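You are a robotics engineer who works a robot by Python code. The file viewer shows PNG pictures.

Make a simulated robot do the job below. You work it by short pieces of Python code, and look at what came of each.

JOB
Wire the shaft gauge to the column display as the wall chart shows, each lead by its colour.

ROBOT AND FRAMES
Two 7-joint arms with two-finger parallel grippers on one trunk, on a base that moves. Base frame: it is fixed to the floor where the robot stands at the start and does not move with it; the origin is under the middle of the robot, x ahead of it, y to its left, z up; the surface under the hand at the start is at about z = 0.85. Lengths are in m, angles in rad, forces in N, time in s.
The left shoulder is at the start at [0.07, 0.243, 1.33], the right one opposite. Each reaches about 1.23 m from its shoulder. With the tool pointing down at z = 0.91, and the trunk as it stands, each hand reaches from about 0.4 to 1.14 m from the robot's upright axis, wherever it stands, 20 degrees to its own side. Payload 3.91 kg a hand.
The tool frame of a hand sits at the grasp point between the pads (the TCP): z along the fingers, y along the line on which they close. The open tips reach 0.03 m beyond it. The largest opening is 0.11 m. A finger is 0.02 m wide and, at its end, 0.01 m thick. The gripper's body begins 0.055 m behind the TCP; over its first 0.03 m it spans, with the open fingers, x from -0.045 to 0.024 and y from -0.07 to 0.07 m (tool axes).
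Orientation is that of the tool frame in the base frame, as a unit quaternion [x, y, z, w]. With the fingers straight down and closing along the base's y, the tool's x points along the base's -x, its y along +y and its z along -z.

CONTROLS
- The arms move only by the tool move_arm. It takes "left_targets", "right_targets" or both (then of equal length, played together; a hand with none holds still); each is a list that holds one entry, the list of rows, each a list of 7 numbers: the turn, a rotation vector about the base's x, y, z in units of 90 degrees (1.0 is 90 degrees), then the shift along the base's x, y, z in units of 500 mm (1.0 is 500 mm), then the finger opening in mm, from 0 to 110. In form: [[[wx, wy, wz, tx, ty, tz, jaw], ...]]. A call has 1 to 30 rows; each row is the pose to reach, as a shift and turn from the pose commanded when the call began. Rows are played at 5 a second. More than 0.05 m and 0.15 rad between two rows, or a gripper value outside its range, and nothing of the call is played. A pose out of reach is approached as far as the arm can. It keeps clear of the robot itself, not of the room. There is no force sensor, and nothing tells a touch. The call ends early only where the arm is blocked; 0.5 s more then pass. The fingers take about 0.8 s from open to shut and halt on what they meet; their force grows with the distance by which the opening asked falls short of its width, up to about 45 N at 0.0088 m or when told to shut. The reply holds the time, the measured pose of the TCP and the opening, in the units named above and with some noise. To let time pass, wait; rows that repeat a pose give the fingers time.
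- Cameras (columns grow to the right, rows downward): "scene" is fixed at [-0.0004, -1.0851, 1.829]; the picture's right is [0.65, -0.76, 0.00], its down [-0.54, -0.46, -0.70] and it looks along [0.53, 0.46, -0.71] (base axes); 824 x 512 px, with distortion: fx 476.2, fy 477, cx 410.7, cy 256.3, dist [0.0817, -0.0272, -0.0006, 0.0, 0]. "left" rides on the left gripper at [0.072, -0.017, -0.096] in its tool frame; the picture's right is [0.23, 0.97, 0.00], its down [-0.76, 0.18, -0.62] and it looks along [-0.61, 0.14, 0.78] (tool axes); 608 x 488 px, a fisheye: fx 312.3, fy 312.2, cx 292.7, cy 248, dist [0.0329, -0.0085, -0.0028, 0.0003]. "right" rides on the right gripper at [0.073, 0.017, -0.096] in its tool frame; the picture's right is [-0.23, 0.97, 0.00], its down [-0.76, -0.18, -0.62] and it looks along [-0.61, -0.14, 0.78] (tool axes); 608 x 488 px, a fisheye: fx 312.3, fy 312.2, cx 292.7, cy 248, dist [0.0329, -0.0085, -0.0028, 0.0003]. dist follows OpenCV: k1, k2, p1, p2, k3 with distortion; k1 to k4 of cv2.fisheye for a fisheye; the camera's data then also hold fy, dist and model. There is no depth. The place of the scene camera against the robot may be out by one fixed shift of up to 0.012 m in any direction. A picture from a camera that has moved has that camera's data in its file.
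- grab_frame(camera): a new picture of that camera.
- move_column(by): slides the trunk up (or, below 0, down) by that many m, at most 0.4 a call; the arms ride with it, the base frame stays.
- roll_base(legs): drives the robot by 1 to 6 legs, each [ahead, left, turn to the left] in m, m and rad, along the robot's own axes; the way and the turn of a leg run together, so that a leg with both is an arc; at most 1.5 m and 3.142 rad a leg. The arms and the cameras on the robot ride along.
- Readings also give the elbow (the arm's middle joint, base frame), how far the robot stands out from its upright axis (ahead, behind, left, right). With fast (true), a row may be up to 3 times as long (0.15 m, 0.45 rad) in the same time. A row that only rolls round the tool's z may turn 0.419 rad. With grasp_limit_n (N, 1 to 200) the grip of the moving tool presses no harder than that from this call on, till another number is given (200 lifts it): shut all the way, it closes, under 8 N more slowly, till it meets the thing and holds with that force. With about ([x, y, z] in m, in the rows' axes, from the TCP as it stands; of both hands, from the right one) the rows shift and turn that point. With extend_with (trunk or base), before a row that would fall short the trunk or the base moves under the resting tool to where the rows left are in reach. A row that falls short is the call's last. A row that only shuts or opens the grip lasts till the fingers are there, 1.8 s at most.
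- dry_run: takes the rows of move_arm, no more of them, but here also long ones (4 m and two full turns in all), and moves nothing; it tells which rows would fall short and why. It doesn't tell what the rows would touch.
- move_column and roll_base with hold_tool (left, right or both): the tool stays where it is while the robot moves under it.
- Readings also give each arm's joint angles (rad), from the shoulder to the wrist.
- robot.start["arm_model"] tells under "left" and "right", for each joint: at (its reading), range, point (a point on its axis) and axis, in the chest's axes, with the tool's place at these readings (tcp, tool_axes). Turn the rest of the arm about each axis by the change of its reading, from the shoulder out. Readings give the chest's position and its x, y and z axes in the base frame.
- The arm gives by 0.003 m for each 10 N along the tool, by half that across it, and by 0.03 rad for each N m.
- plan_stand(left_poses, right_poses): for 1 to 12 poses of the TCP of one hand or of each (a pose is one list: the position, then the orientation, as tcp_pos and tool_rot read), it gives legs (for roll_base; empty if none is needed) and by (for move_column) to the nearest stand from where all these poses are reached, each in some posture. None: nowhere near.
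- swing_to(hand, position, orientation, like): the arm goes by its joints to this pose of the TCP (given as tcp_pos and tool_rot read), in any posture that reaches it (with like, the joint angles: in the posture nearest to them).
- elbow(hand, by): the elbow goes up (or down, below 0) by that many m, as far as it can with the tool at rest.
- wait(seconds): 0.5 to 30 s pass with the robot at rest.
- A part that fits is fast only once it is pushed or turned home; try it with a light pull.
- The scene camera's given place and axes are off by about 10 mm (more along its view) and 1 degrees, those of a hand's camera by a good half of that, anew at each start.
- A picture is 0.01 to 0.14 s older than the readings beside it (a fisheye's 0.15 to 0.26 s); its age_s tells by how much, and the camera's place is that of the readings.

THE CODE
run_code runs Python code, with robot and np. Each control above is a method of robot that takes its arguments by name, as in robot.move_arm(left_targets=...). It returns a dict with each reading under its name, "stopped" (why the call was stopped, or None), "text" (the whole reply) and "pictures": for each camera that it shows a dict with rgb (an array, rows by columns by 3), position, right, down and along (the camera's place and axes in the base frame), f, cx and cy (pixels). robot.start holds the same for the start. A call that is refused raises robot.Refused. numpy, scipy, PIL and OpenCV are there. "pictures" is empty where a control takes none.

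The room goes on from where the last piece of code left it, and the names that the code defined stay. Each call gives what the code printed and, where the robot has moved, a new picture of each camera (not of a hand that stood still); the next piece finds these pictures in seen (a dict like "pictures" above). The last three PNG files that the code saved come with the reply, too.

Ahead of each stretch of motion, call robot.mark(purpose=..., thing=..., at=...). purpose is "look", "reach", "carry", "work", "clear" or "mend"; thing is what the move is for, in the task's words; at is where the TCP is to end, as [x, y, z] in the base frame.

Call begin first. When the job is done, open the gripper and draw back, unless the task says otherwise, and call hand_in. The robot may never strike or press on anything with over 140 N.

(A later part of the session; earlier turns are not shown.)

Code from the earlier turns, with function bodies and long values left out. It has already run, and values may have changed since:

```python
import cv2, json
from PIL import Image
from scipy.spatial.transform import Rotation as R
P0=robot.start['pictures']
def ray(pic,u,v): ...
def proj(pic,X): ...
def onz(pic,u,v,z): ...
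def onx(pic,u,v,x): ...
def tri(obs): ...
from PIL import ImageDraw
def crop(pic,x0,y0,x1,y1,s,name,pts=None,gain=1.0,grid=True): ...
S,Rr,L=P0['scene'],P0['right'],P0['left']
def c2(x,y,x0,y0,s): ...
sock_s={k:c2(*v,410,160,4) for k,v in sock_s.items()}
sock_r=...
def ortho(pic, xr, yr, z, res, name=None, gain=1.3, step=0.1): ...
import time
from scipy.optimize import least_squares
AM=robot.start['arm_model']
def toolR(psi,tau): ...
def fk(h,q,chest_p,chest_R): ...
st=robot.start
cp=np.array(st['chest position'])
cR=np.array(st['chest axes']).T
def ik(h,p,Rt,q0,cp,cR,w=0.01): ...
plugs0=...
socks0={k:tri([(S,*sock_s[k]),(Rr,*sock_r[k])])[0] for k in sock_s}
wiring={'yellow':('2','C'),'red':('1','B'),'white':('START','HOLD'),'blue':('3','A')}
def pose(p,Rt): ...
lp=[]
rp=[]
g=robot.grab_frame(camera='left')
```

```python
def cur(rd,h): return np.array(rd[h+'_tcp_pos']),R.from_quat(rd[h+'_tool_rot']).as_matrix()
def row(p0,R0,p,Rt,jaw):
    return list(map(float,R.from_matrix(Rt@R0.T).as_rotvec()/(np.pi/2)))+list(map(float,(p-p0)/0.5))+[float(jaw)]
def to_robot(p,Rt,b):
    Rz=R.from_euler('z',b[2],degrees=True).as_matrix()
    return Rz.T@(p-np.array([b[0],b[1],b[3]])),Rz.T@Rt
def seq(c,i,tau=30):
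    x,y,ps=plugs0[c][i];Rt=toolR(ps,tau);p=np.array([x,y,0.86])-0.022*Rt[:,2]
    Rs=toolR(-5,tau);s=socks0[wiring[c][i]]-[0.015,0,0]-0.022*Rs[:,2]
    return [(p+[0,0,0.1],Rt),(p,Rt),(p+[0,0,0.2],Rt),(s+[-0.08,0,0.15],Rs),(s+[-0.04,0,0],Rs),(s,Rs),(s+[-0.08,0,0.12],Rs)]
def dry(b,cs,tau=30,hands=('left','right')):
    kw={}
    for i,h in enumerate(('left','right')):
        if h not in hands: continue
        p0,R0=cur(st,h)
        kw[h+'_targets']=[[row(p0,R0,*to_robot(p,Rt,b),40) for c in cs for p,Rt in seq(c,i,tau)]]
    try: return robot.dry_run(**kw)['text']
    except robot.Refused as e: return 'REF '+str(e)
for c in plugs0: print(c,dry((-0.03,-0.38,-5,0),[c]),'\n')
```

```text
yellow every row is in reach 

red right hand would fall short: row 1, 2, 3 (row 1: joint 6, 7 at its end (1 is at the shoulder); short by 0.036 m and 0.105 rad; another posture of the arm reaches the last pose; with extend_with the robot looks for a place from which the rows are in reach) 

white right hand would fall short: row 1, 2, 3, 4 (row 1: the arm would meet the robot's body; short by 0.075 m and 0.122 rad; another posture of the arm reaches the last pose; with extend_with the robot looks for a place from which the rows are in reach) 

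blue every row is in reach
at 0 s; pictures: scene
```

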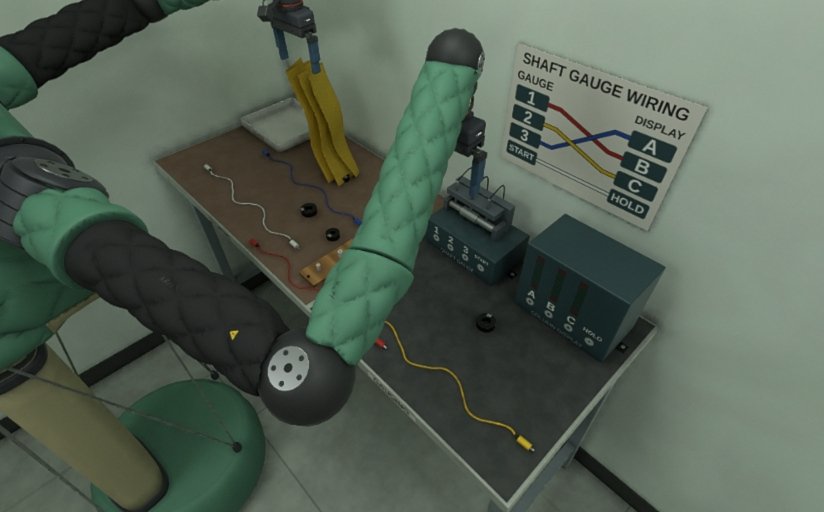

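```python
import re
def short(t):
    if 'every row' in t and 'short' not in t: return 'ok'
    return ';'.join(m[0][0]+':'+m[1].replace(' ','') for m in re.findall(r'(left|right) hand would fall short: row ([\d, ]+)',t)) or t[:60]
t0=time.time()
for b in [(-0.03,-0.25,-5,0),(-0.12,-0.25,-5,0),(-0.12,-0.35,-5,0),(-0.2,-0.3,-5,0),(-0.12,-0.25,-5,0.12),(-0.05,-0.25,-5,0.12),(-0.12,-0.35,-5,0.12),(-0.12,-0.2,-15,0.0),(-0.12,-0.35,5,0.0)]:
    print(b,[short(dry(b,[c])) for c in plugs0],round(time.time()-t0))
```

```text
(-0.03, -0.25, -5, 0) ['ok', 'ok', 'r:1,2,3', 'ok'] 4
(-0.12, -0.25, -5, 0) ['ok', 'ok', 'ok', 'ok'] 8
(-0.12, -0.35, -5, 0) ['ok', 'ok', 'ok', 'ok'] 11
(-0.2, -0.3, -5, 0) ['ok', 'ok', 'ok', 'ok'] 14
(-0.12, -0.25, -5, 0.12) ['ok', 'ok', 'r:3', 'ok'] 17
(-0.05, -0.25, -5, 0.12) ['ok', 'ok', 'r:1,2,3,4', 'ok'] 21
(-0.12, -0.35, -5, 0.12) ['ok', 'ok', 'r:3', 'ok'] 25
(-0.12, -0.2, -15, 0.0) ['ok', 'ok', 'ok', 'ok'] 27
(-0.12, -0.35, 5, 0.0) ['ok', 'r:3', 'r:2', 'ok'] 32
at 0 s; pictures: scene
```

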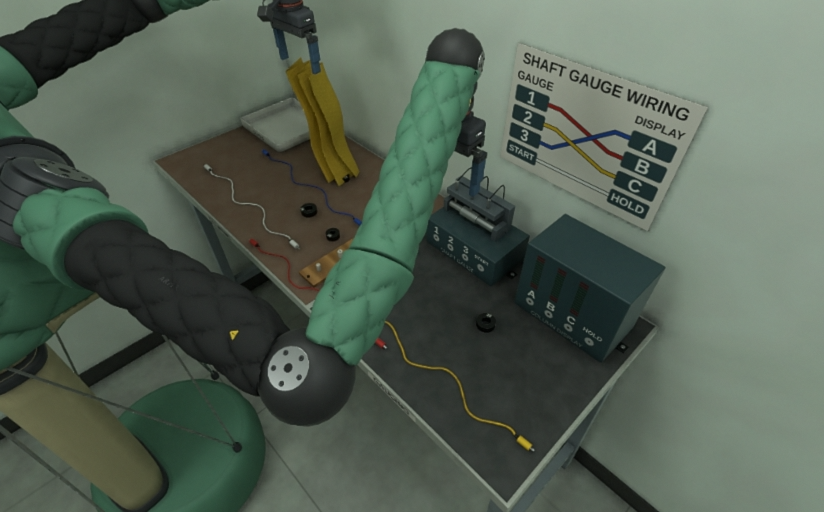

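```python
for b in [(-0.14,-0.3,-5,0),(-0.14,-0.3,0,0)]:
    print(b,[short(dry(b,c)) for c in (['yellow','red'],['red','white'],['red','blue'],['white','blue'],['blue','white'])],[short(dry(b,[c],35)) for c in plugs0])
ortho(S,(-0.7,1.1),(-1.6,0.8),0.0,0.0025,'a.png',step=0.2)
fr=[robot.grab_frame(camera='right')['pictures']['right'] for i in range(4)]
for f in fr: print(f['position'],f['along'],f['age_s'],np.abs(f['rgb'].astype(float)-Rr['rgb']).mean())
```

```text
(-0.14, -0.3, -5, 0) ['ok', 'REF row 13 goes too far', 'ok', 'REF row 11 goes too far', 'REF row 11 goes too far'] ['ok', 'ok', 'ok', 'ok']
(-0.14, -0.3, 0, 0) ['ok', 'REF row 14 goes too far', 'ok', 'REF row 11 goes too far', 'REF row 11 goes too far'] ['ok', 'ok', 'ok', 'ok']
[ 0.5146 -0.6514  1.4226] [ 0.605  -0.1399 -0.7838] 0.19 6.96876572835778
[ 0.5146 -0.6514  1.4226] [ 0.605  -0.1399 -0.7838] 0.19 0.8402942551049756
[ 0.5146 -0.6514  1.4226] [ 0.605  -0.1399 -0.7838] 0.19 1.2181882729364395
[ 0.5146 -0.6514  1.4226] [ 0.605  -0.1399 -0.7838] 0.19 1.4540462323842394
at 0 s; pictures: scene, a.png
```

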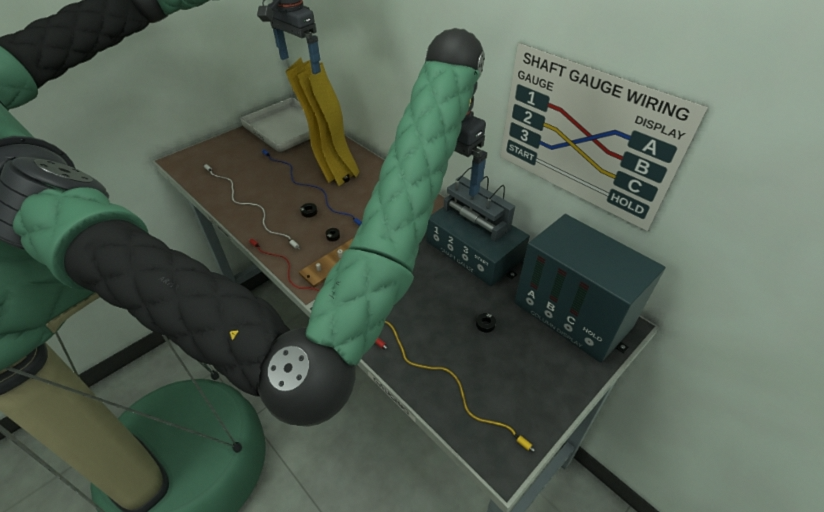

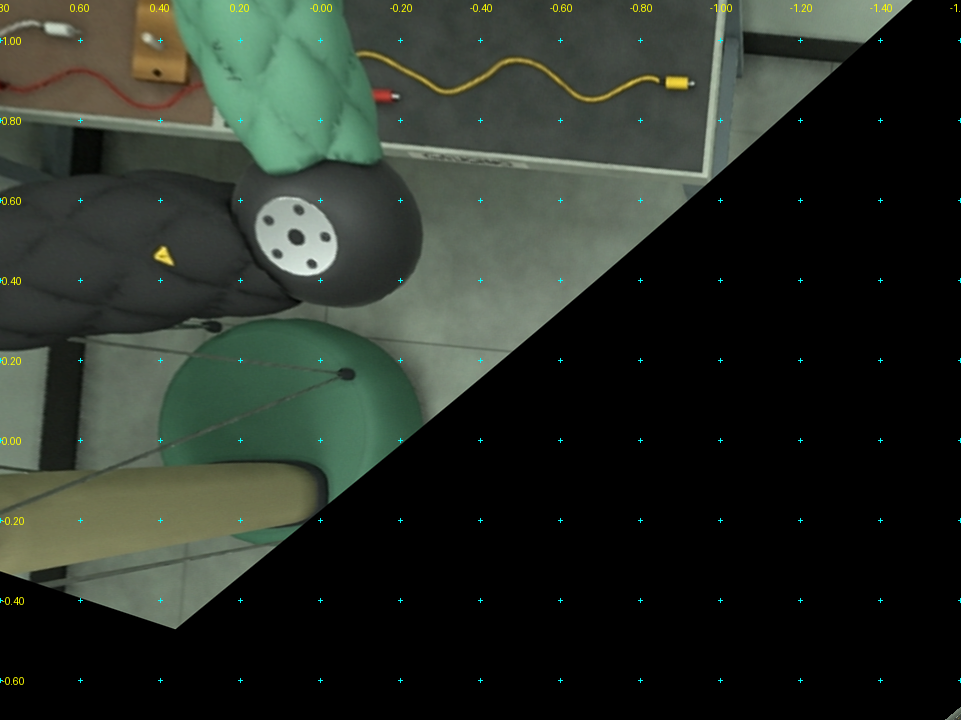

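```python
SN={}
def snap(tag,rd,cams=('scene','left','right'),n=6):
    o={'rd':{k:v for k,v in rd.items() if k not in('pictures','text','arm_model')}}
    for c in cams:
        fr=[robot.grab_frame(camera=c)['pictures'][c] for i in range(n)]
        p=dict(fr[-1]);p['f32']=np.mean([f['rgb'].astype(np.float32) for f in fr],0);p['rgb']=np.round(p['f32']).astype(np.uint8)
        for k in('position','right','down','along'): p[k]=np.mean([f[k] for f in fr],0)
        o[c]=p
    SN[tag]=o;return o
s0=snap('s0',st)
robot.mark(purpose='reach',thing='stand in front of the leads, shaft gauge and column display',at=[0.41,-1.0,1.33])
rd=robot.roll_base(legs=[[-0.13,-0.305,-0.07]])
print(rd['text'])
s1=snap('s1',rd)
```

```text
clock: 3.4
left_tcp_pos: [0.5662, -0.4628, 1.3337]
left_tool_rot: [0.036, 0.999, 0.002, -0.001]
left_gripper_width: 0.1099
left_joint angles: [1.655, 0.302, -1.295, 1.691, -1.457, 1.857, -1.726]
left_elbow: [0.4789, 0.0181, 1.3845]
right_tcp_pos: [0.3964, -1.0157, 1.3268]
right_tool_rot: [0.035, 0.999, 0.002, -0.002]
right_gripper_width: 0.11
right_joint angles: [0.796, 1.487, -0.365, 1.857, 1.635, -2.0, 0.346]
right_elbow: [-0.0589, -1.0956, 1.3147]
trunk travel left (down, up): [-0.775, 0.165]
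robot x, y, heading: [-0.1377, -0.3101, -0.068]
stands out: [0.767, 0.27, 0.443, 0.866]
chest position: [-0.1293, -0.3156, 1.3286]
chest axes: [[0.9975, -0.0705, -0.0082], [0.0705, 0.9975, 0.0054], [0.0078, -0.0059, 1.0]]
at 3 s; pictures: scene, right, left
```

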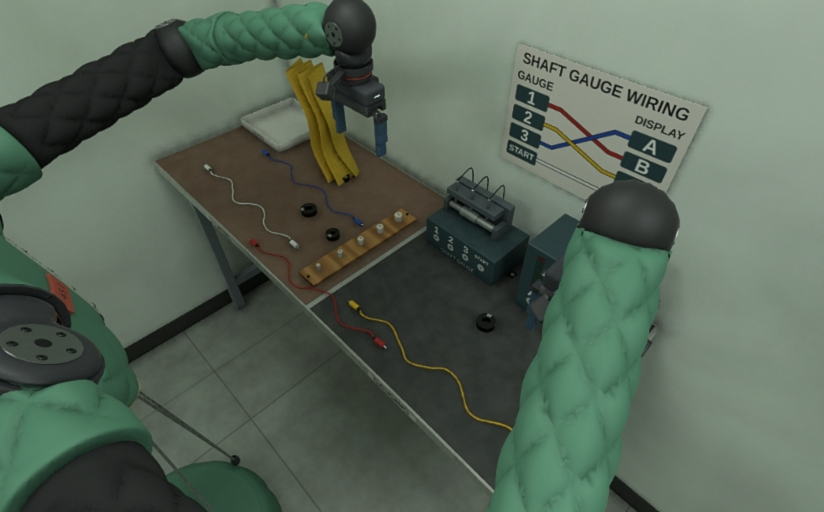

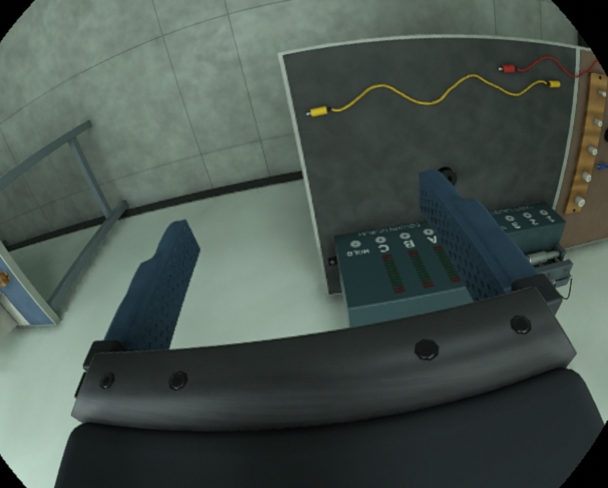

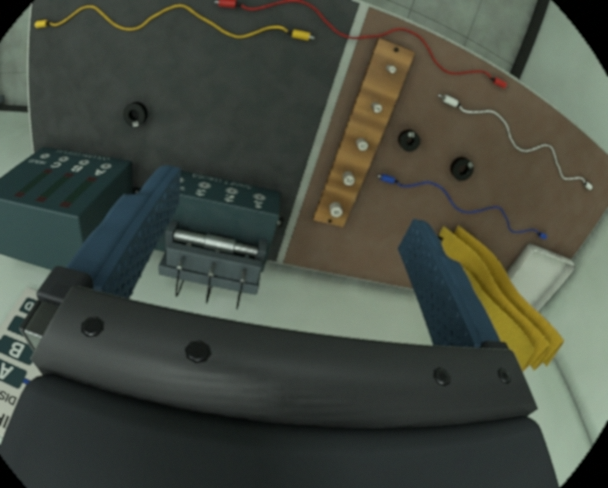

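```python
def tool2base(rd,h,P):
    p,Rt=cur(rd,h);return p+np.atleast_2d(P)@Rt.T
w=0.055
fp=[(x,s*w,z) for s in(-1,1) for x in(-.01,.01) for z in (0.03,0,-0.03)]
crop(s1['right'],70,150,570,370,3,'a.png',pts=proj(s1['right'],tool2base(rd,'right',fp)),gain=1.6)
crop(s1['left'],20,150,520,370,3,'b.png',pts=proj(s1['left'],tool2base(rd,'left',fp)),gain=1.6)
ims=[ortho(s1[c],(0.35,0.9),(-1.1,-0.2),0.858,0.0008) for c in('left','right')]
W=Image.new('RGB',(ims[0].width,ims[0].height*2));W.paste(ims[0],(0,0));W.paste(ims[1],(0,ims[0].height));W.save('c.png')
for h in('left','right'):
    p,Rt=cur(rd,h);c=s1[h]
    print(Rt.T@(c['position']-p),Rt.T@c['right'],Rt.T@c['down'],Rt.T@c['along'])
    p,Rt=cur(st,h);c=s0[h]
    print(Rt.T@(c['position']-p),Rt.T@c['right'],Rt.T@c['down'],Rt.T@c['along'])
print(rd['left_tool_rot'],rd['left_tcp_pos'])
```

```text
[ 0.0728 -0.0182 -0.0948] [ 0.228   0.9737 -0.0006] [-0.7608  0.1778 -0.624 ] [-0.6075  0.1428  0.7813]
[ 0.0736 -0.0168 -0.094 ] [ 0.228   0.9737 -0.0001] [-0.7634  0.1787 -0.6206] [-0.6043  0.1416  0.784 ]
[ 0.0716  0.0162 -0.0954] [-0.227   0.9739  0.0009] [-0.7615 -0.1769 -0.6235] [-0.6072 -0.1423  0.7818]
[ 0.0713  0.0159 -0.0948] [-0.2257  0.9742 -0.0008] [-0.7624 -0.177  -0.6225] [-0.6066 -0.1399  0.7826]
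[0.036, 0.999, 0.002, -0.001] [0.5662, -0.4628, 1.3337]
at 3 s; pictures: a.png, b.png, c.png
```

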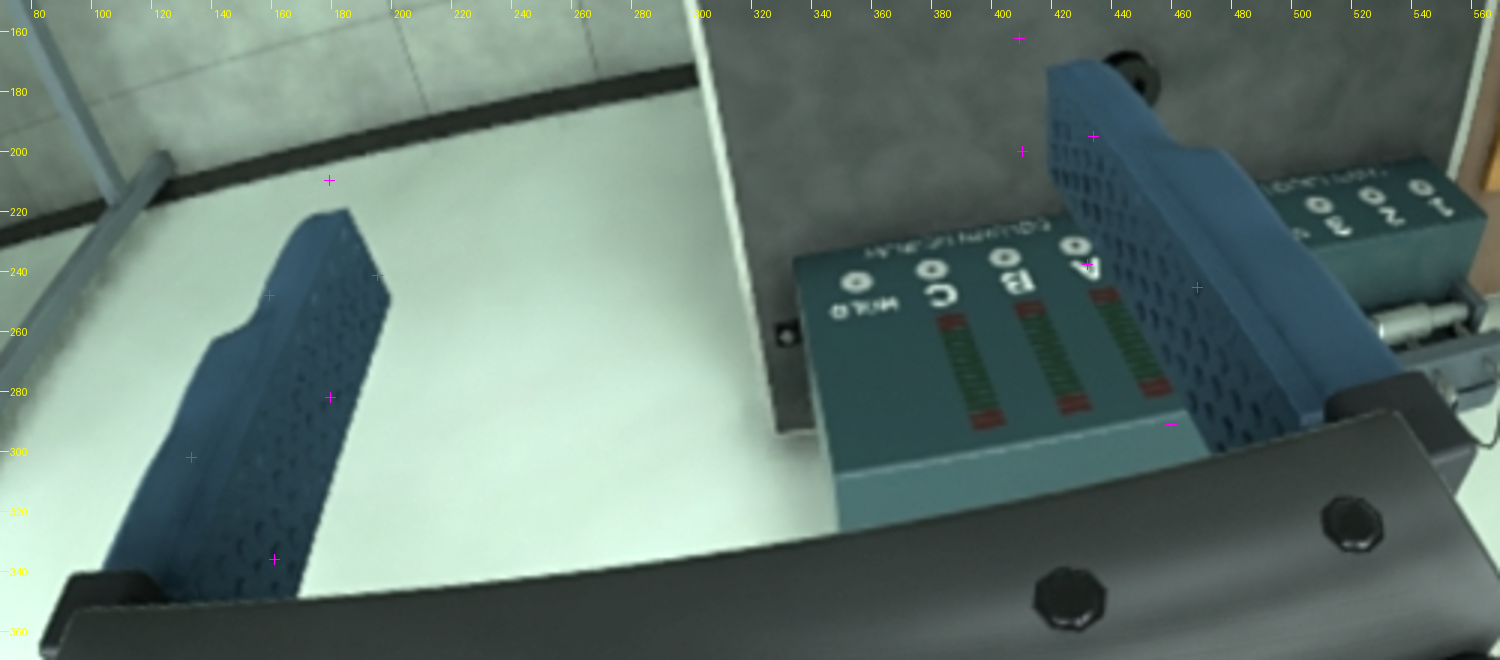

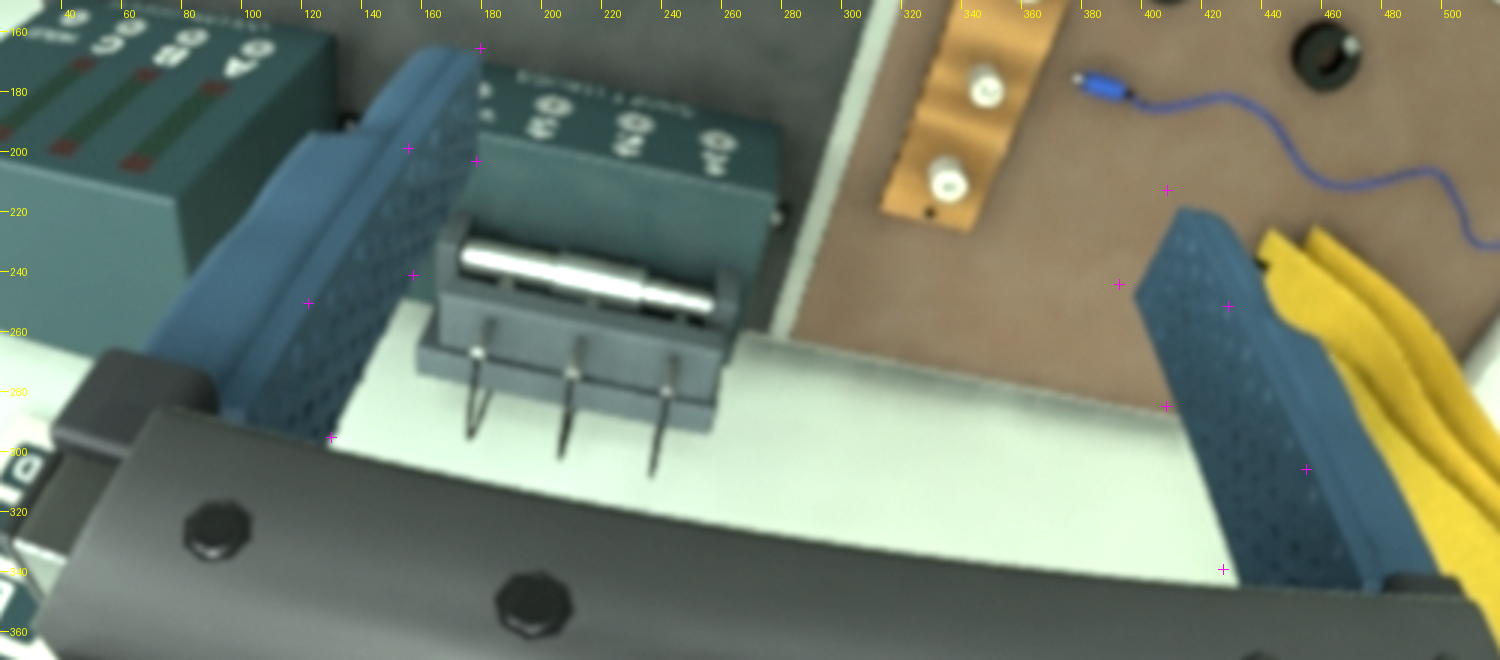

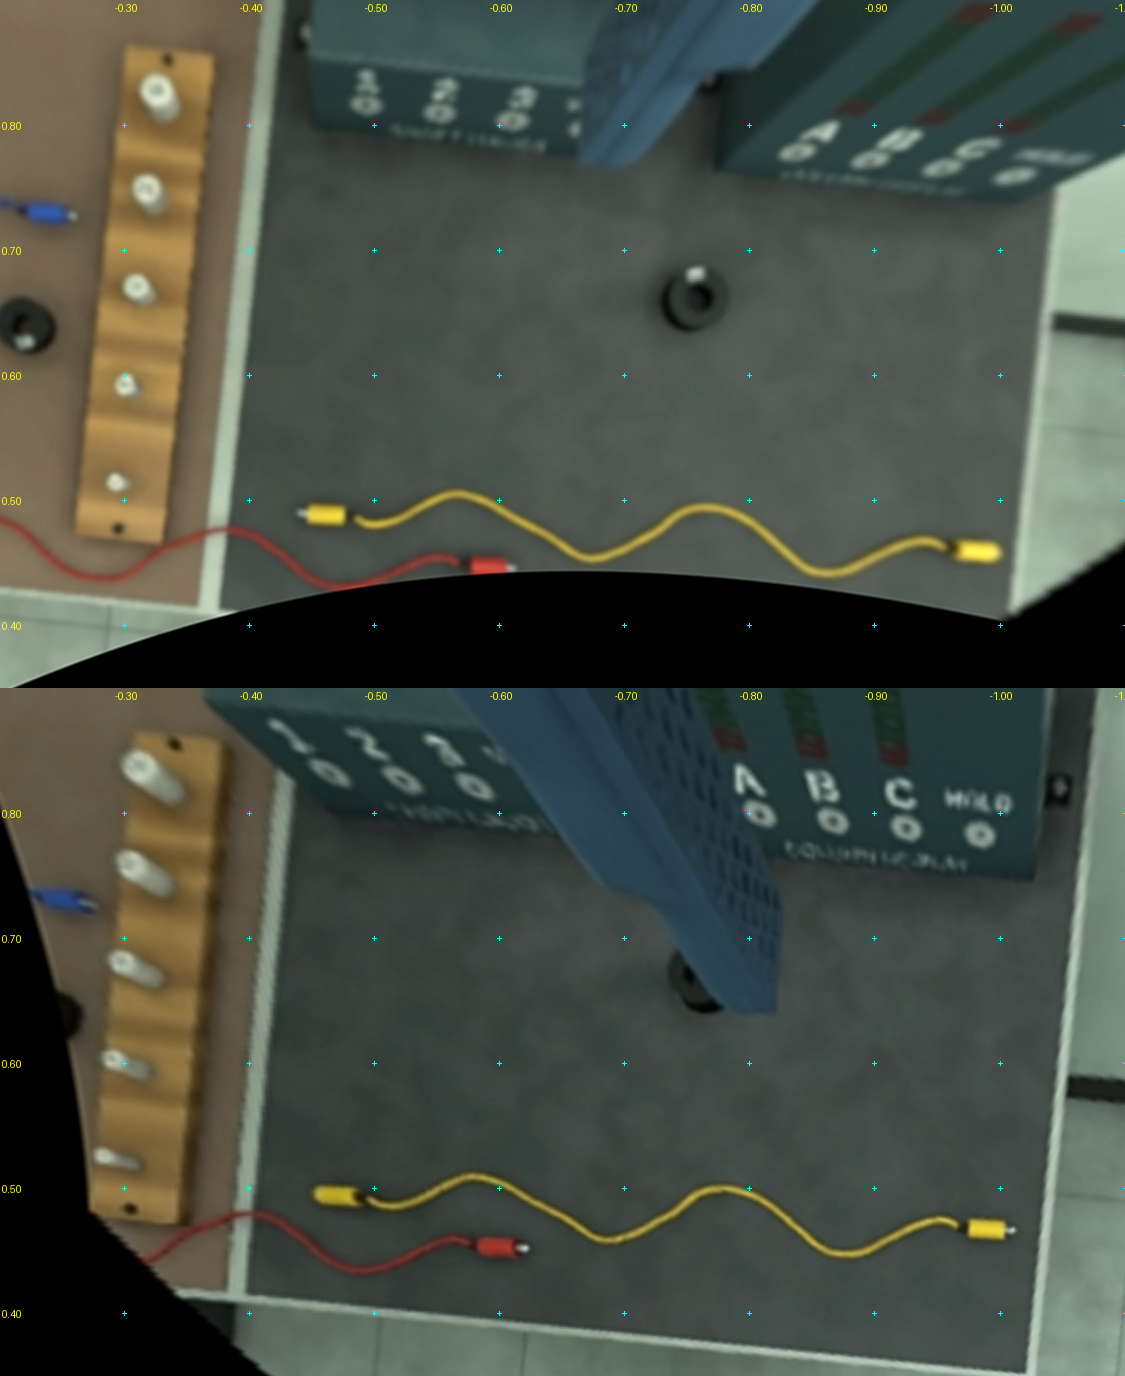

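```python
from scipy.interpolate import PchipInterpolator
CMD={h:dict(p=cur(rd,h)[0],R=toolR(-4.05,0),psi=-4.05,tau=0.,jaw=110.) for h in('left','right')}
LOG=[]
def path(h,wps,n,ease=True,knots=None):
    c=CMD[h];W=np.array([list(c['p'])+[c['psi'],c['tau'],c['jaw']]]+[list(w[0])+list(w[1:]) for w in wps],float)
    if knots is None:
        d=np.diff(W,axis=0);Ls=np.maximum(np.linalg.norm(d[:,:3],axis=1)/0.05,np.radians(np.hypot(d[:,3],d[:,4]))/0.15)+1e-6
        s=np.r_[0,np.cumsum(Ls)]/Ls.sum()
    else: s=np.r_[0,knots]
    u=np.arange(1,n+1)/n
    if ease:
        a=0.25;u=np.where(u<a,u*u/(2*a*(1-a)),np.where(u>1-a,1-(1-u)**2/(2*a*(1-a)),(u-a/2)/(1-a)))
    return PchipInterpolator(s,W)(u) if len(W)>2 else W[0]+np.outer(u,W[1]-W[0])
def mkrows(h,Q):
    c=CMD[h];return [row(c['p'],c['R'],q[:3],toolR(q[3],q[4]),np.clip(q[5],0,110)) for q in Q]
def steps(h,Q):
    c=CMD[h];A=np.vstack([list(c['p'])+[c['psi'],c['tau'],c['jaw']],Q])
    return np.linalg.norm(np.diff(A[:,:3],axis=0),axis=1).max(),max(R.from_matrix(toolR(*A[i+1,3:5])@toolR(*A[i,3:5]).T).magnitude() for i in range(len(A)-1))
def play(Qs,check=True,**kw):
    global rd
    args={h+'_targets':[mkrows(h,Q)] for h,Q in Qs.items()}
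    if check:
        t=robot.dry_run(**args)['text']
        if 'every row is in reach' not in t or 'short' in t: print('DRY:',t);return None
    rd=robot.move_arm(**args,**kw)
    for h,Q in Qs.items():
        q=Q[-1];CMD[h]=dict(p=q[:3].copy(),R=toolR(q[3],q[4]),psi=q[3],tau=q[4],jaw=q[5])
    print('t',rd['clock'],'stopped',rd['stopped'])
    for h in('left','right'):
        p,Rt=cur(rd,h);print(h,p,'err mm',((p-CMD[h]['p'])*1e3).round(1),'rot err deg',np.degrees(R.from_matrix(Rt@CMD[h]['R'].T).as_rotvec()).round(2),'jaw',rd[h+'_gripper_width'],'q',rd[h+'_joint angles'],'elbow',rd[h+'_elbow'])
    LOG.append(({h:dict(CMD[h]) for h in CMD},{k:v for k,v in rd.items() if k!='pictures'}))
    return rd
def go(n=None,knots=None,vmax=0.04,**kw):
    hs={h:kw.pop(h) for h in('left','right') if h in kw}
    if n is None:
        for n in range(2,31):
            if all(steps(h,path(h,w,n,knots=knots))[0]<=vmax and steps(h,path(h,w,n,knots=knots))[1]<=0.13 for h,w in hs.items()): break
    print('rows',n)
    return play({h:path(h,w,n,knots=knots) for h,w in hs.items()},**kw)
TAU=28.
def fw(psi): return np.array([np.cos(np.radians(psi)),np.sin(np.radians(psi)),0])
def lf(psi): return fw(psi+90)
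UP=np.array([0,0,1.])
pl=np.array([0.492,-0.464,0.858])-0.012*fw(89)+UP*0.105
pr=np.array([0.466,-0.988,0.858])-0.012*fw(-92)+UP*0.105
robot.mark(purpose='reach',thing='both plugs of the yellow lead',at=list(map(float,pr)))
go(left=[(pl,89,TAU,42)],right=[(pr,-92,TAU,42)])
s2=snap('s2',rd)
```

```text
rows 18
t 8.4 stopped None
left [ 0.4906 -0.4739  0.964 ] err mm [-1.2  2.1  1. ] rot err deg [0.07 0.16 0.04] jaw 0.0418 q [1.525, 0.115, -1.89, 1.688, -1.625, 1.737, 0.079] elbow [0.4855, -0.078, 1.2999]
right [ 0.4642 -0.9731  0.9646] err mm [-2.2  2.9  1.6] rot err deg [ 0.24  0.08 -0.03] jaw 0.0421 q [0.497, 1.243, -0.674, 1.906, 0.812, -1.749, 2.035] elbow [-0.0021, -1.0655, 1.1759]
at 8 s; pictures: scene, right, left
```

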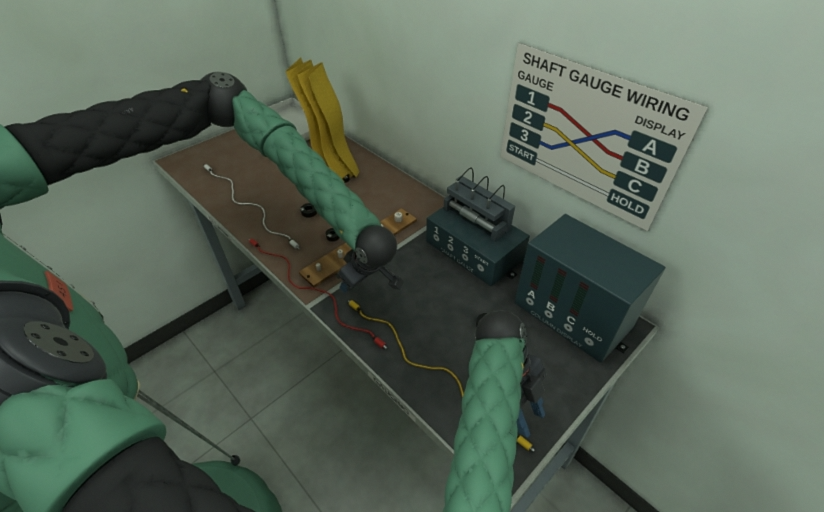

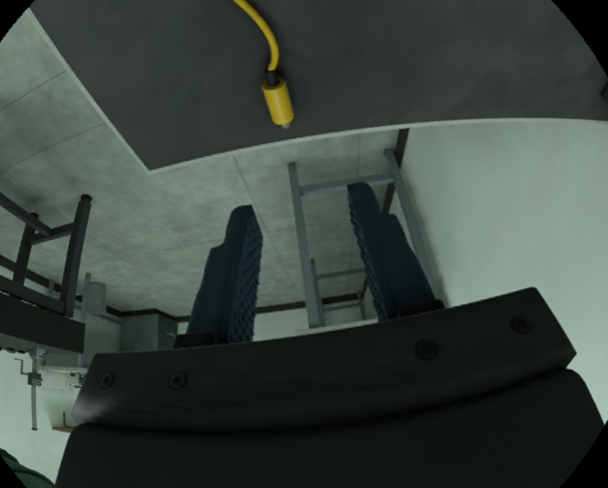

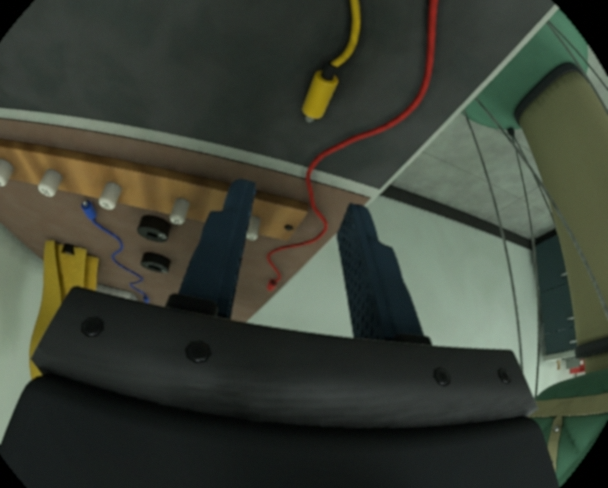

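```python
crop(s2['right'],215,55,385,255,6,'a.png',gain=1.8)
crop(s2['left'],215,55,385,255,6,'b.png',gain=1.8)
crop(s2['left'],0,130,320,320,4,'c.png',gain=1.8)
```

```text
at 8 s; pictures: a.png, b.png, c.png
```

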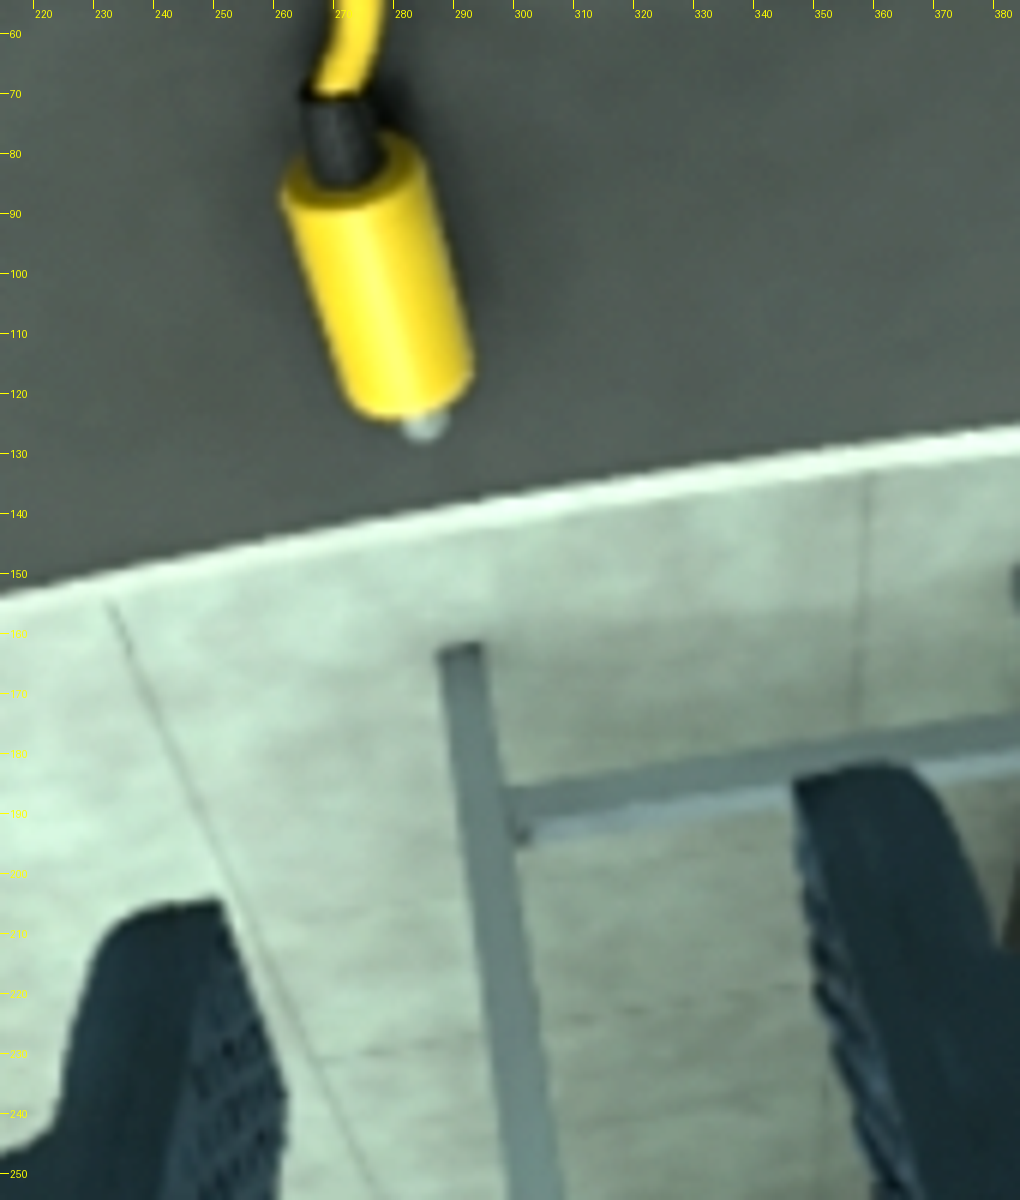

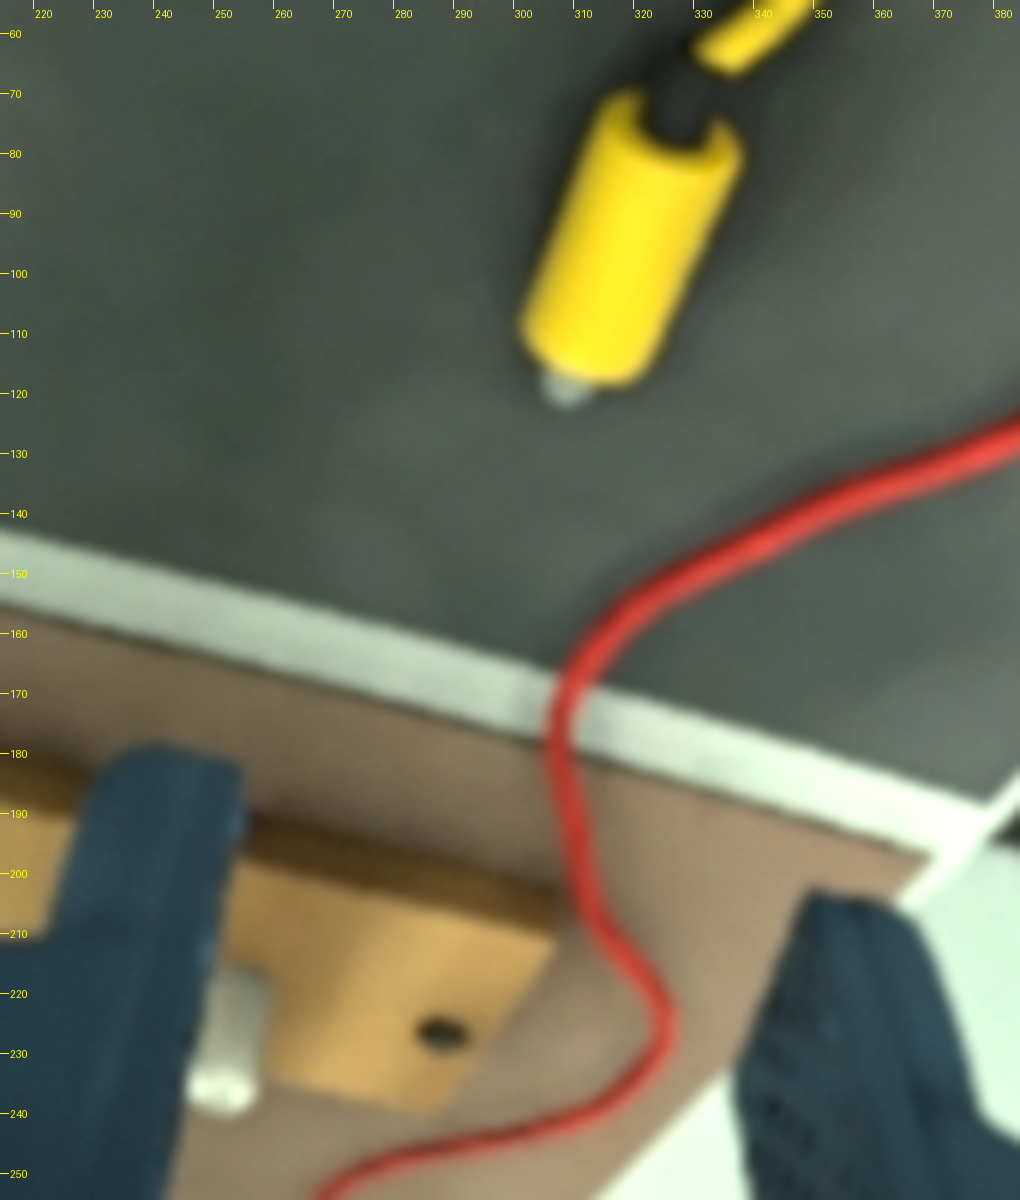

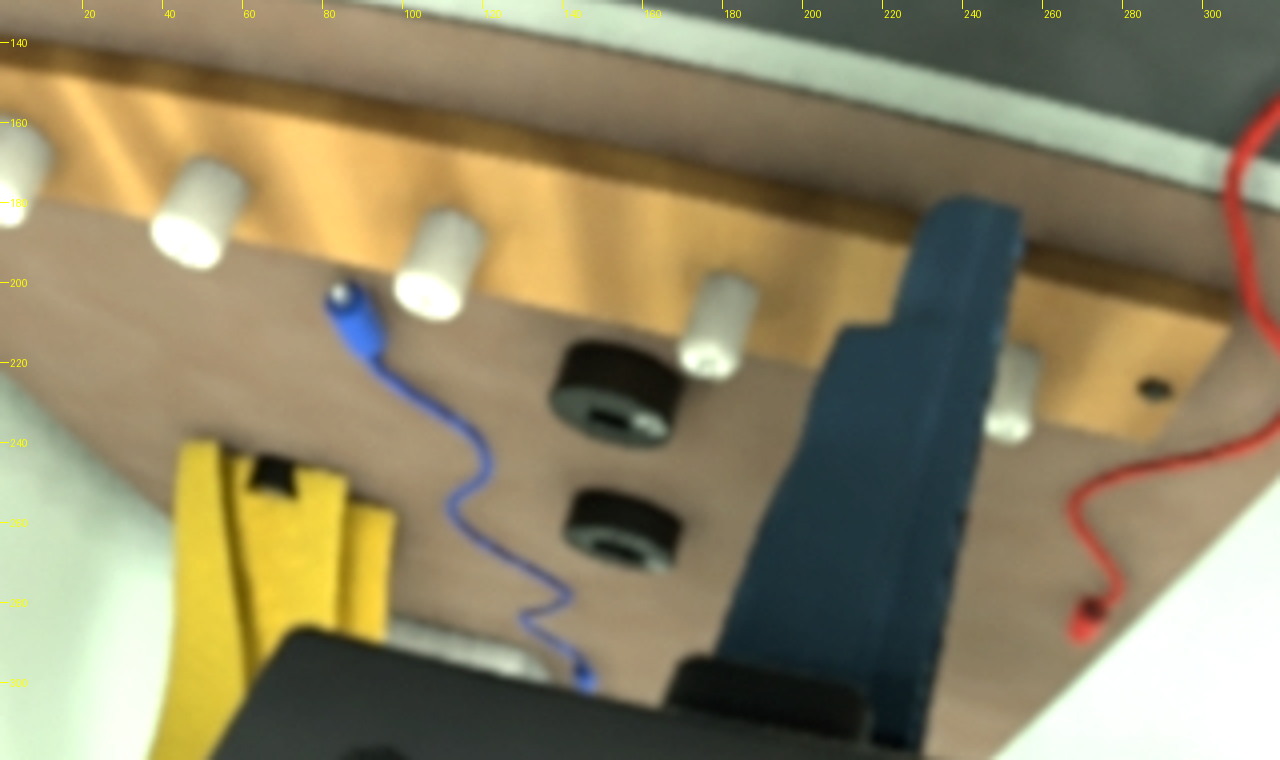

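```python
from scipy import ndimage as ndi
from scipy.special import erf
OBS={}  # (snap,cam,name)->(u,v,sigma)
def score(pic,kind):
    a=pic['f32'];r,g,b=a[...,0],a[...,1],a[...,2]
    return {'yellow':(r+g)/2-b,'red':r-g,'blue':b-r,'white':a.mean(2),'bright':a.mean(2),'dark':-a.mean(2)}[kind]
def blob(pic,uv,rad,kind,frac=0.5,opening=0):
    sc=score(pic,kind);u,v=uv
    gu,gv=np.meshgrid(np.arange(u-rad,u+rad,.25),np.arange(v-rad,v+rad,.25))
    w=cv2.remap(sc.astype(np.float32),gu.astype(np.float32),gv.astype(np.float32),cv2.INTER_CUBIC,borderMode=cv2.BORDER_REPLICATE)
    rr=np.hypot(gu-u,gv-v);bg=np.median(w[rr>rad*.8]);wi=np.where(rr<rad*.7,w,-1e9);pk=wi.max()
    m=w>bg+frac*(pk-bg)
    lab,n=ndi.label(m);k=lab.flat[wi.argmax()];m=lab==k
    return gu[m].mean(),gv[m].mean()
def montage(items,name,rad=14,s=5,cols=10,gain=1.4):
    W=Image.new('RGB',(cols*2*rad*s,((len(items)-1)//cols+1)*2*rad*s));d=ImageDraw.Draw(W)
    for i,(pic,uv,lab) in enumerate(items):
        u,v=uv;gu,gv=np.meshgrid(u+(np.arange(2*rad*s)-rad*s)/s,v+(np.arange(2*rad*s)-rad*s)/s)
        im=cv2.remap(pic['f32'].astype(np.float32),gu.astype(np.float32),gv.astype(np.float32),cv2.INTER_CUBIC)
        x,y=(i%cols)*2*rad*s,(i//cols)*2*rad*s
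        W.paste(Image.fromarray(np.clip(im*gain,0,255).astype(np.uint8)),(x,y));X,Y=x+rad*s,y+rad*s
        d.line([X-4,Y,X+4,Y],fill=(255,0,255));d.line([X,Y-4,X,Y+4],fill=(255,0,255));d.text((x+2,y+2),lab,fill=(0,255,255))
    W.save(name)
man={
('s0','scene'):{'yR':(525,443),'wR':(293.5,243.8),'wL':(206.5,167),'bL':(264.8,152.3),'rL':(253.5,242.5),'scr1':(307.5,276),'lugG':(511.7,274),'lugD':(622.3,346.5),'lab0':(488,314.7)},
('s1','scene'):{'yL':(353.5,305),'rR':(379,342.5),'bR':(357.5,221.5),'scr2':(407,212.5)},
('s0','right'):{'yR':(109,74),'yL':(398.5,9),'wR':(536,35.3),'bR':(508.3,123.8),'scr2':(468.3,180.5),'lugG':(296.3,210.3),'lugD0':(272.6,212.8),'lab0':(258,142)},
('s0','left'):{'bR':(216,68.5),'bL':(463.5,164),'wL':(524.5,100),'scr2':(161,126),'lab1':(233.8,11.5),'lab2':(322,45.8),'lugG1':(113.5,130)},
('s1','right'):{'yR':(319,111),'yL':(554.5,84),'rR':(509,68.5),'lugD':(331.7,262),'scr2':(575,210),'scr1':(599.5,77)},
('s1','left'):{'yR':(41,24),'yL':(301,35),'wR':(451,101),'wL':(589,186),'bR':(387,178),'bL':(541,234),'rL':(499.5,82),'scr1':(396,50),'scr2':(329.5,220.3),'lab0':(137,123),'lab1':(414,134),'lab2':(469.5,164.5),'lugG1':(278,222)},
('s2','left'):{'scr1':(288.2,226.7),'lab1':(161.5,235.3),'lab2':(163.5,270.5),'bR':(88,209)},
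}
kind={'y':'yellow','r':'red','b':'blue','w':'white'}
items=[]
for (sn,c),dd in man.items():
    for n,uv in dd.items():
        pic=SN[sn][c]
        if n[1] in 'LR' and len(n)==2: uv2=blob(pic,uv,13,kind[n[0]],0.5);sg=0.8
        elif n.startswith('scr'): uv2=blob(pic,uv,6 if sn=='s2' else 4,'dark');sg=0.4
        else: uv2=blob(pic,uv,4,'bright',0.6);sg=0.5
        OBS[(sn,c,n)]=(*uv2,sg);items.append((pic,uv2,sn+c[0]+' '+n))
montage(items,'a.png')
```

```text
at 8 s; pictures: a.png
```

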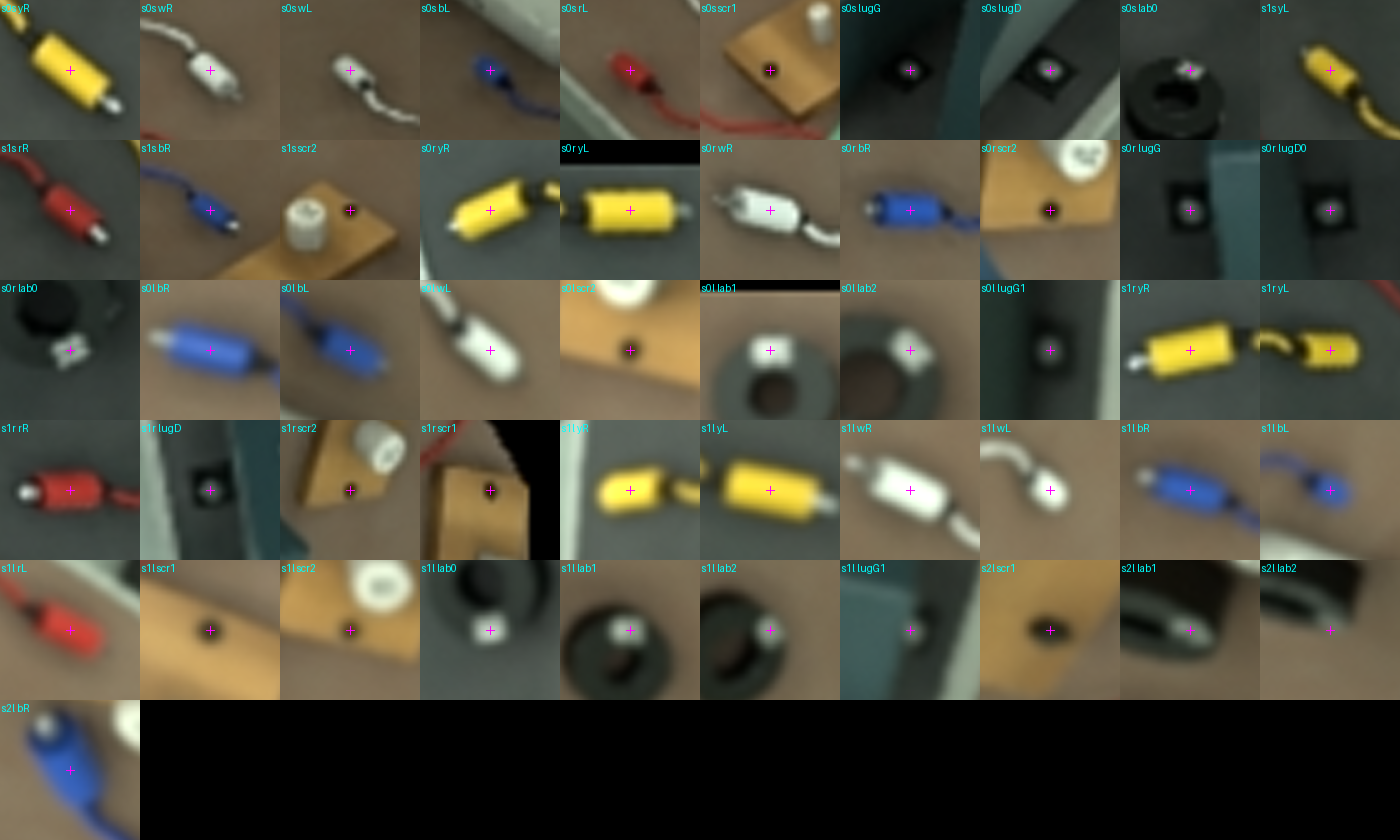

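```python
PSI=-5.3
def ellipse_fit(pic,C,psi=None,ro=0.0105,ri=0.003,uv0=None,mask=None):
    psi=PSI if psi is None else psi
    e1,e2=lf(psi),UP;c=proj(pic,C)[0]
    J=np.stack([(proj(pic,C+e*1e-3)[0]-proj(pic,C-e*1e-3)[0])/2e-3 for e in(e1,e2)],1)
    if uv0 is not None:c=np.array(uv0,float)
    Ji=np.linalg.inv(J);rad=int(np.abs(J).sum(1).max()*ro*1.5)+3
    gu,gv=np.meshgrid(np.arange(int(c[0])-rad,int(c[0])+rad+1),np.arange(int(c[1])-rad,int(c[1])+rad+1))
    ok=(gu>=0)&(gv>=0)&(gu<pic['rgb'].shape[1])&(gv<pic['rgb'].shape[0]);gu,gv=gu[ok],gv[ok]
    I=pic['f32'].mean(2)[gv,gu]
    def model(x):
        q=np.stack([gu-x[0],gv-x[1]],1)@Ji.T;r=np.linalg.norm(q,axis=1)+1e-9;gn=np.linalg.norm((q/r[:,None])@Ji,axis=1)+1e-9
        Ph=lambda t:.5+.5*erf(t/np.sqrt(2))
        return x[2]+x[3]*Ph((x[5]*1e-3-r)/gn/x[4])-x[7]*Ph((x[6]*1e-3-r)/gn/x[4]),r,gn
    x=np.array([c[0],c[1],np.percentile(I,20),np.percentile(I,90)-np.percentile(I,20),0.9,ro*1e3,ri*1e3,60.])
    for it in range(3):
        _,r,gn=model(x);w=(r<x[5]*1e-3+np.minimum(1.8*gn,0.004))
        if mask is not None:w&=mask(gu,gv)
        s=least_squares(lambda x:np.r_[(model(x)[0]-I)[w],(x[5]-ro*1e3)*3,(x[6]-ri*1e3)*3,(x[4]-.9)*5],x,loss='soft_l1',f_scale=5);x=s.x
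    return x
items=[]
sk={('s0','scene'):sock_s,('s0','right'):sock_r,
('s1','right'):{'HOLD':(354.7,243),'C':(380,239),'B':(404,235),'A':(427.7,231),'3':(509,217.5),'2':(526.7,214.7),'1':(543,212)},
('s1','left'):{'A':(104.7,166),'B':(83,161.5),'C':(62.7,158),'HOLD':(43.5,155),'3':(203.5,184.5),'2':(231,190.3),'1':(258.7,196.3)}}
for (sn,c),dd in sk.items():
    for n,uv in dd.items():
        x=ellipse_fit(SN[sn][c],socks0[n],uv0=uv);print(sn,c,n,(x[:2]-uv).round(1),x[4:7].round(2))
        OBS[(sn,c,n)]=(x[0],x[1],0.3 if c!='left' else 0.5);items.append((SN[sn][c],x[:2],sn+c[0]+' '+n))
cor={('s0','scene'):{'cFR':(508.3,501.5),'cBR':(654,326)},('s0','right'):{'cFR':(83.5,27.5)},('s1','right'):{'cFR':(283,55)},('s2','right'):{'cFR':(149.5,169.5)}}
for (sn,c),dd in cor.items():
    for n,uv in dd.items(): items.append((SN[sn][c],uv,sn+c[0]+' '+n))
tips={('s0','right'):{(1,-1):(185,219),(-1,-1):(199.5,249),(1,1):(418.7,172)},('s1','right'):{(1,-1):(185,219),(-1,-1):(199.5,249),(1,1):(418.7,172),(-1,1):(419,208)},
('s2','right'):{(1,-1):(251.3,204.3),(-1,-1):(262.5,237),(1,1):(346.5,184)},
('s1','left'):{(1,1):(412.5,218.7),(-1,1):(397.7,247.7),(1,-1):(180,168),(-1,-1):(179,206)},('s2','left'):{(1,1):(349,202),(-1,1):(336.3,234),(1,-1):(255,181.7)}}
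montage(items,'a.png')
montage([(SN[sn][c],uv,sn+c[0]+str(n)) for (sn,c),dd in tips.items() for n,uv in dd.items()]+items[-5:],'b.png',rad=12,s=9,cols=6,gain=1.8)
```

```text
s0 scene 1 [0.1 0.2] [ 0.53 10.8   3.16]
s0 scene 2 [ 0.2 -0.2] [ 0.51 10.81  3.69]
s0 scene 3 [0.1 0. ] [ 0.52 10.67  3.48]
s0 scene START [0.1 0.1] [ 0.51 11.    2.76]
s0 scene A [ 0.1 -0.1] [ 0.57 10.89  3.12]
s0 scene B [ 0.1 -0.1] [ 0.53 10.85  3.13]
s0 scene C [0.2 0.1] [ 0.53 10.97  3.02]
s0 scene HOLD [0.1 0.2] [ 0.54 10.96  2.33]
s0 right 1 [0.  0.2] [ 0.76 10.59  1.48]
s0 right 2 [0.1 0.1] [ 0.66 10.71  2.35]
s0 right 3 [0.  0.3] [ 0.86 10.71  2.06]
s0 right START [0.  0.2] [ 0.64 10.68  1.82]
s0 right A [-0.   0.2] [ 0.74 10.79  2.83]
s0 right B [0.1 0.2] [ 0.87 10.79  2.59]
s0 right C [0.2 0. ] [ 0.64 10.59  4.21]
s0 right HOLD [14.2  9.3] [-0.01 62.84  3.  ]
s1 right HOLD [0.4 0.5] [ 0.85 10.76  2.4 ]
s1 right C [0.2 0.4] [ 0.77 10.82  2.87]
s1 right B [0.5 0.4] [ 0.71 10.92  3.01]
s1 right A [0.4 0.5] [ 0.86 10.98  2.23]
s1 right 3 [0.3 0.4] [ 0.63 10.67  3.36]
s1 right 2 [0.2 0.2] [ 0.73 10.5   3.  ]
s1 right 1 [0.3 0.2] [ 0.64 10.56  3.18]
s1 left A [ 0.7 -0. ] [ 1.11 10.19  3.54]
s1 left B [0.4 0.7] [ 0.94 10.    3.07]
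s1 left C [0.4 0.8] [ 0.98 10.01  2.73]
s1 left HOLD [0.9 0.6] [0.84 9.95 2.55]
s1 left 3 [0.6 0.5] [ 1.15 10.87  2.45]
s1 left 2 [0.4 0.4] [ 1.05 10.39  2.42]
s1 left 1 [0.3 0.5] [ 1.18 10.66  1.95]
at 8 s; pictures: a.png, b.png
```

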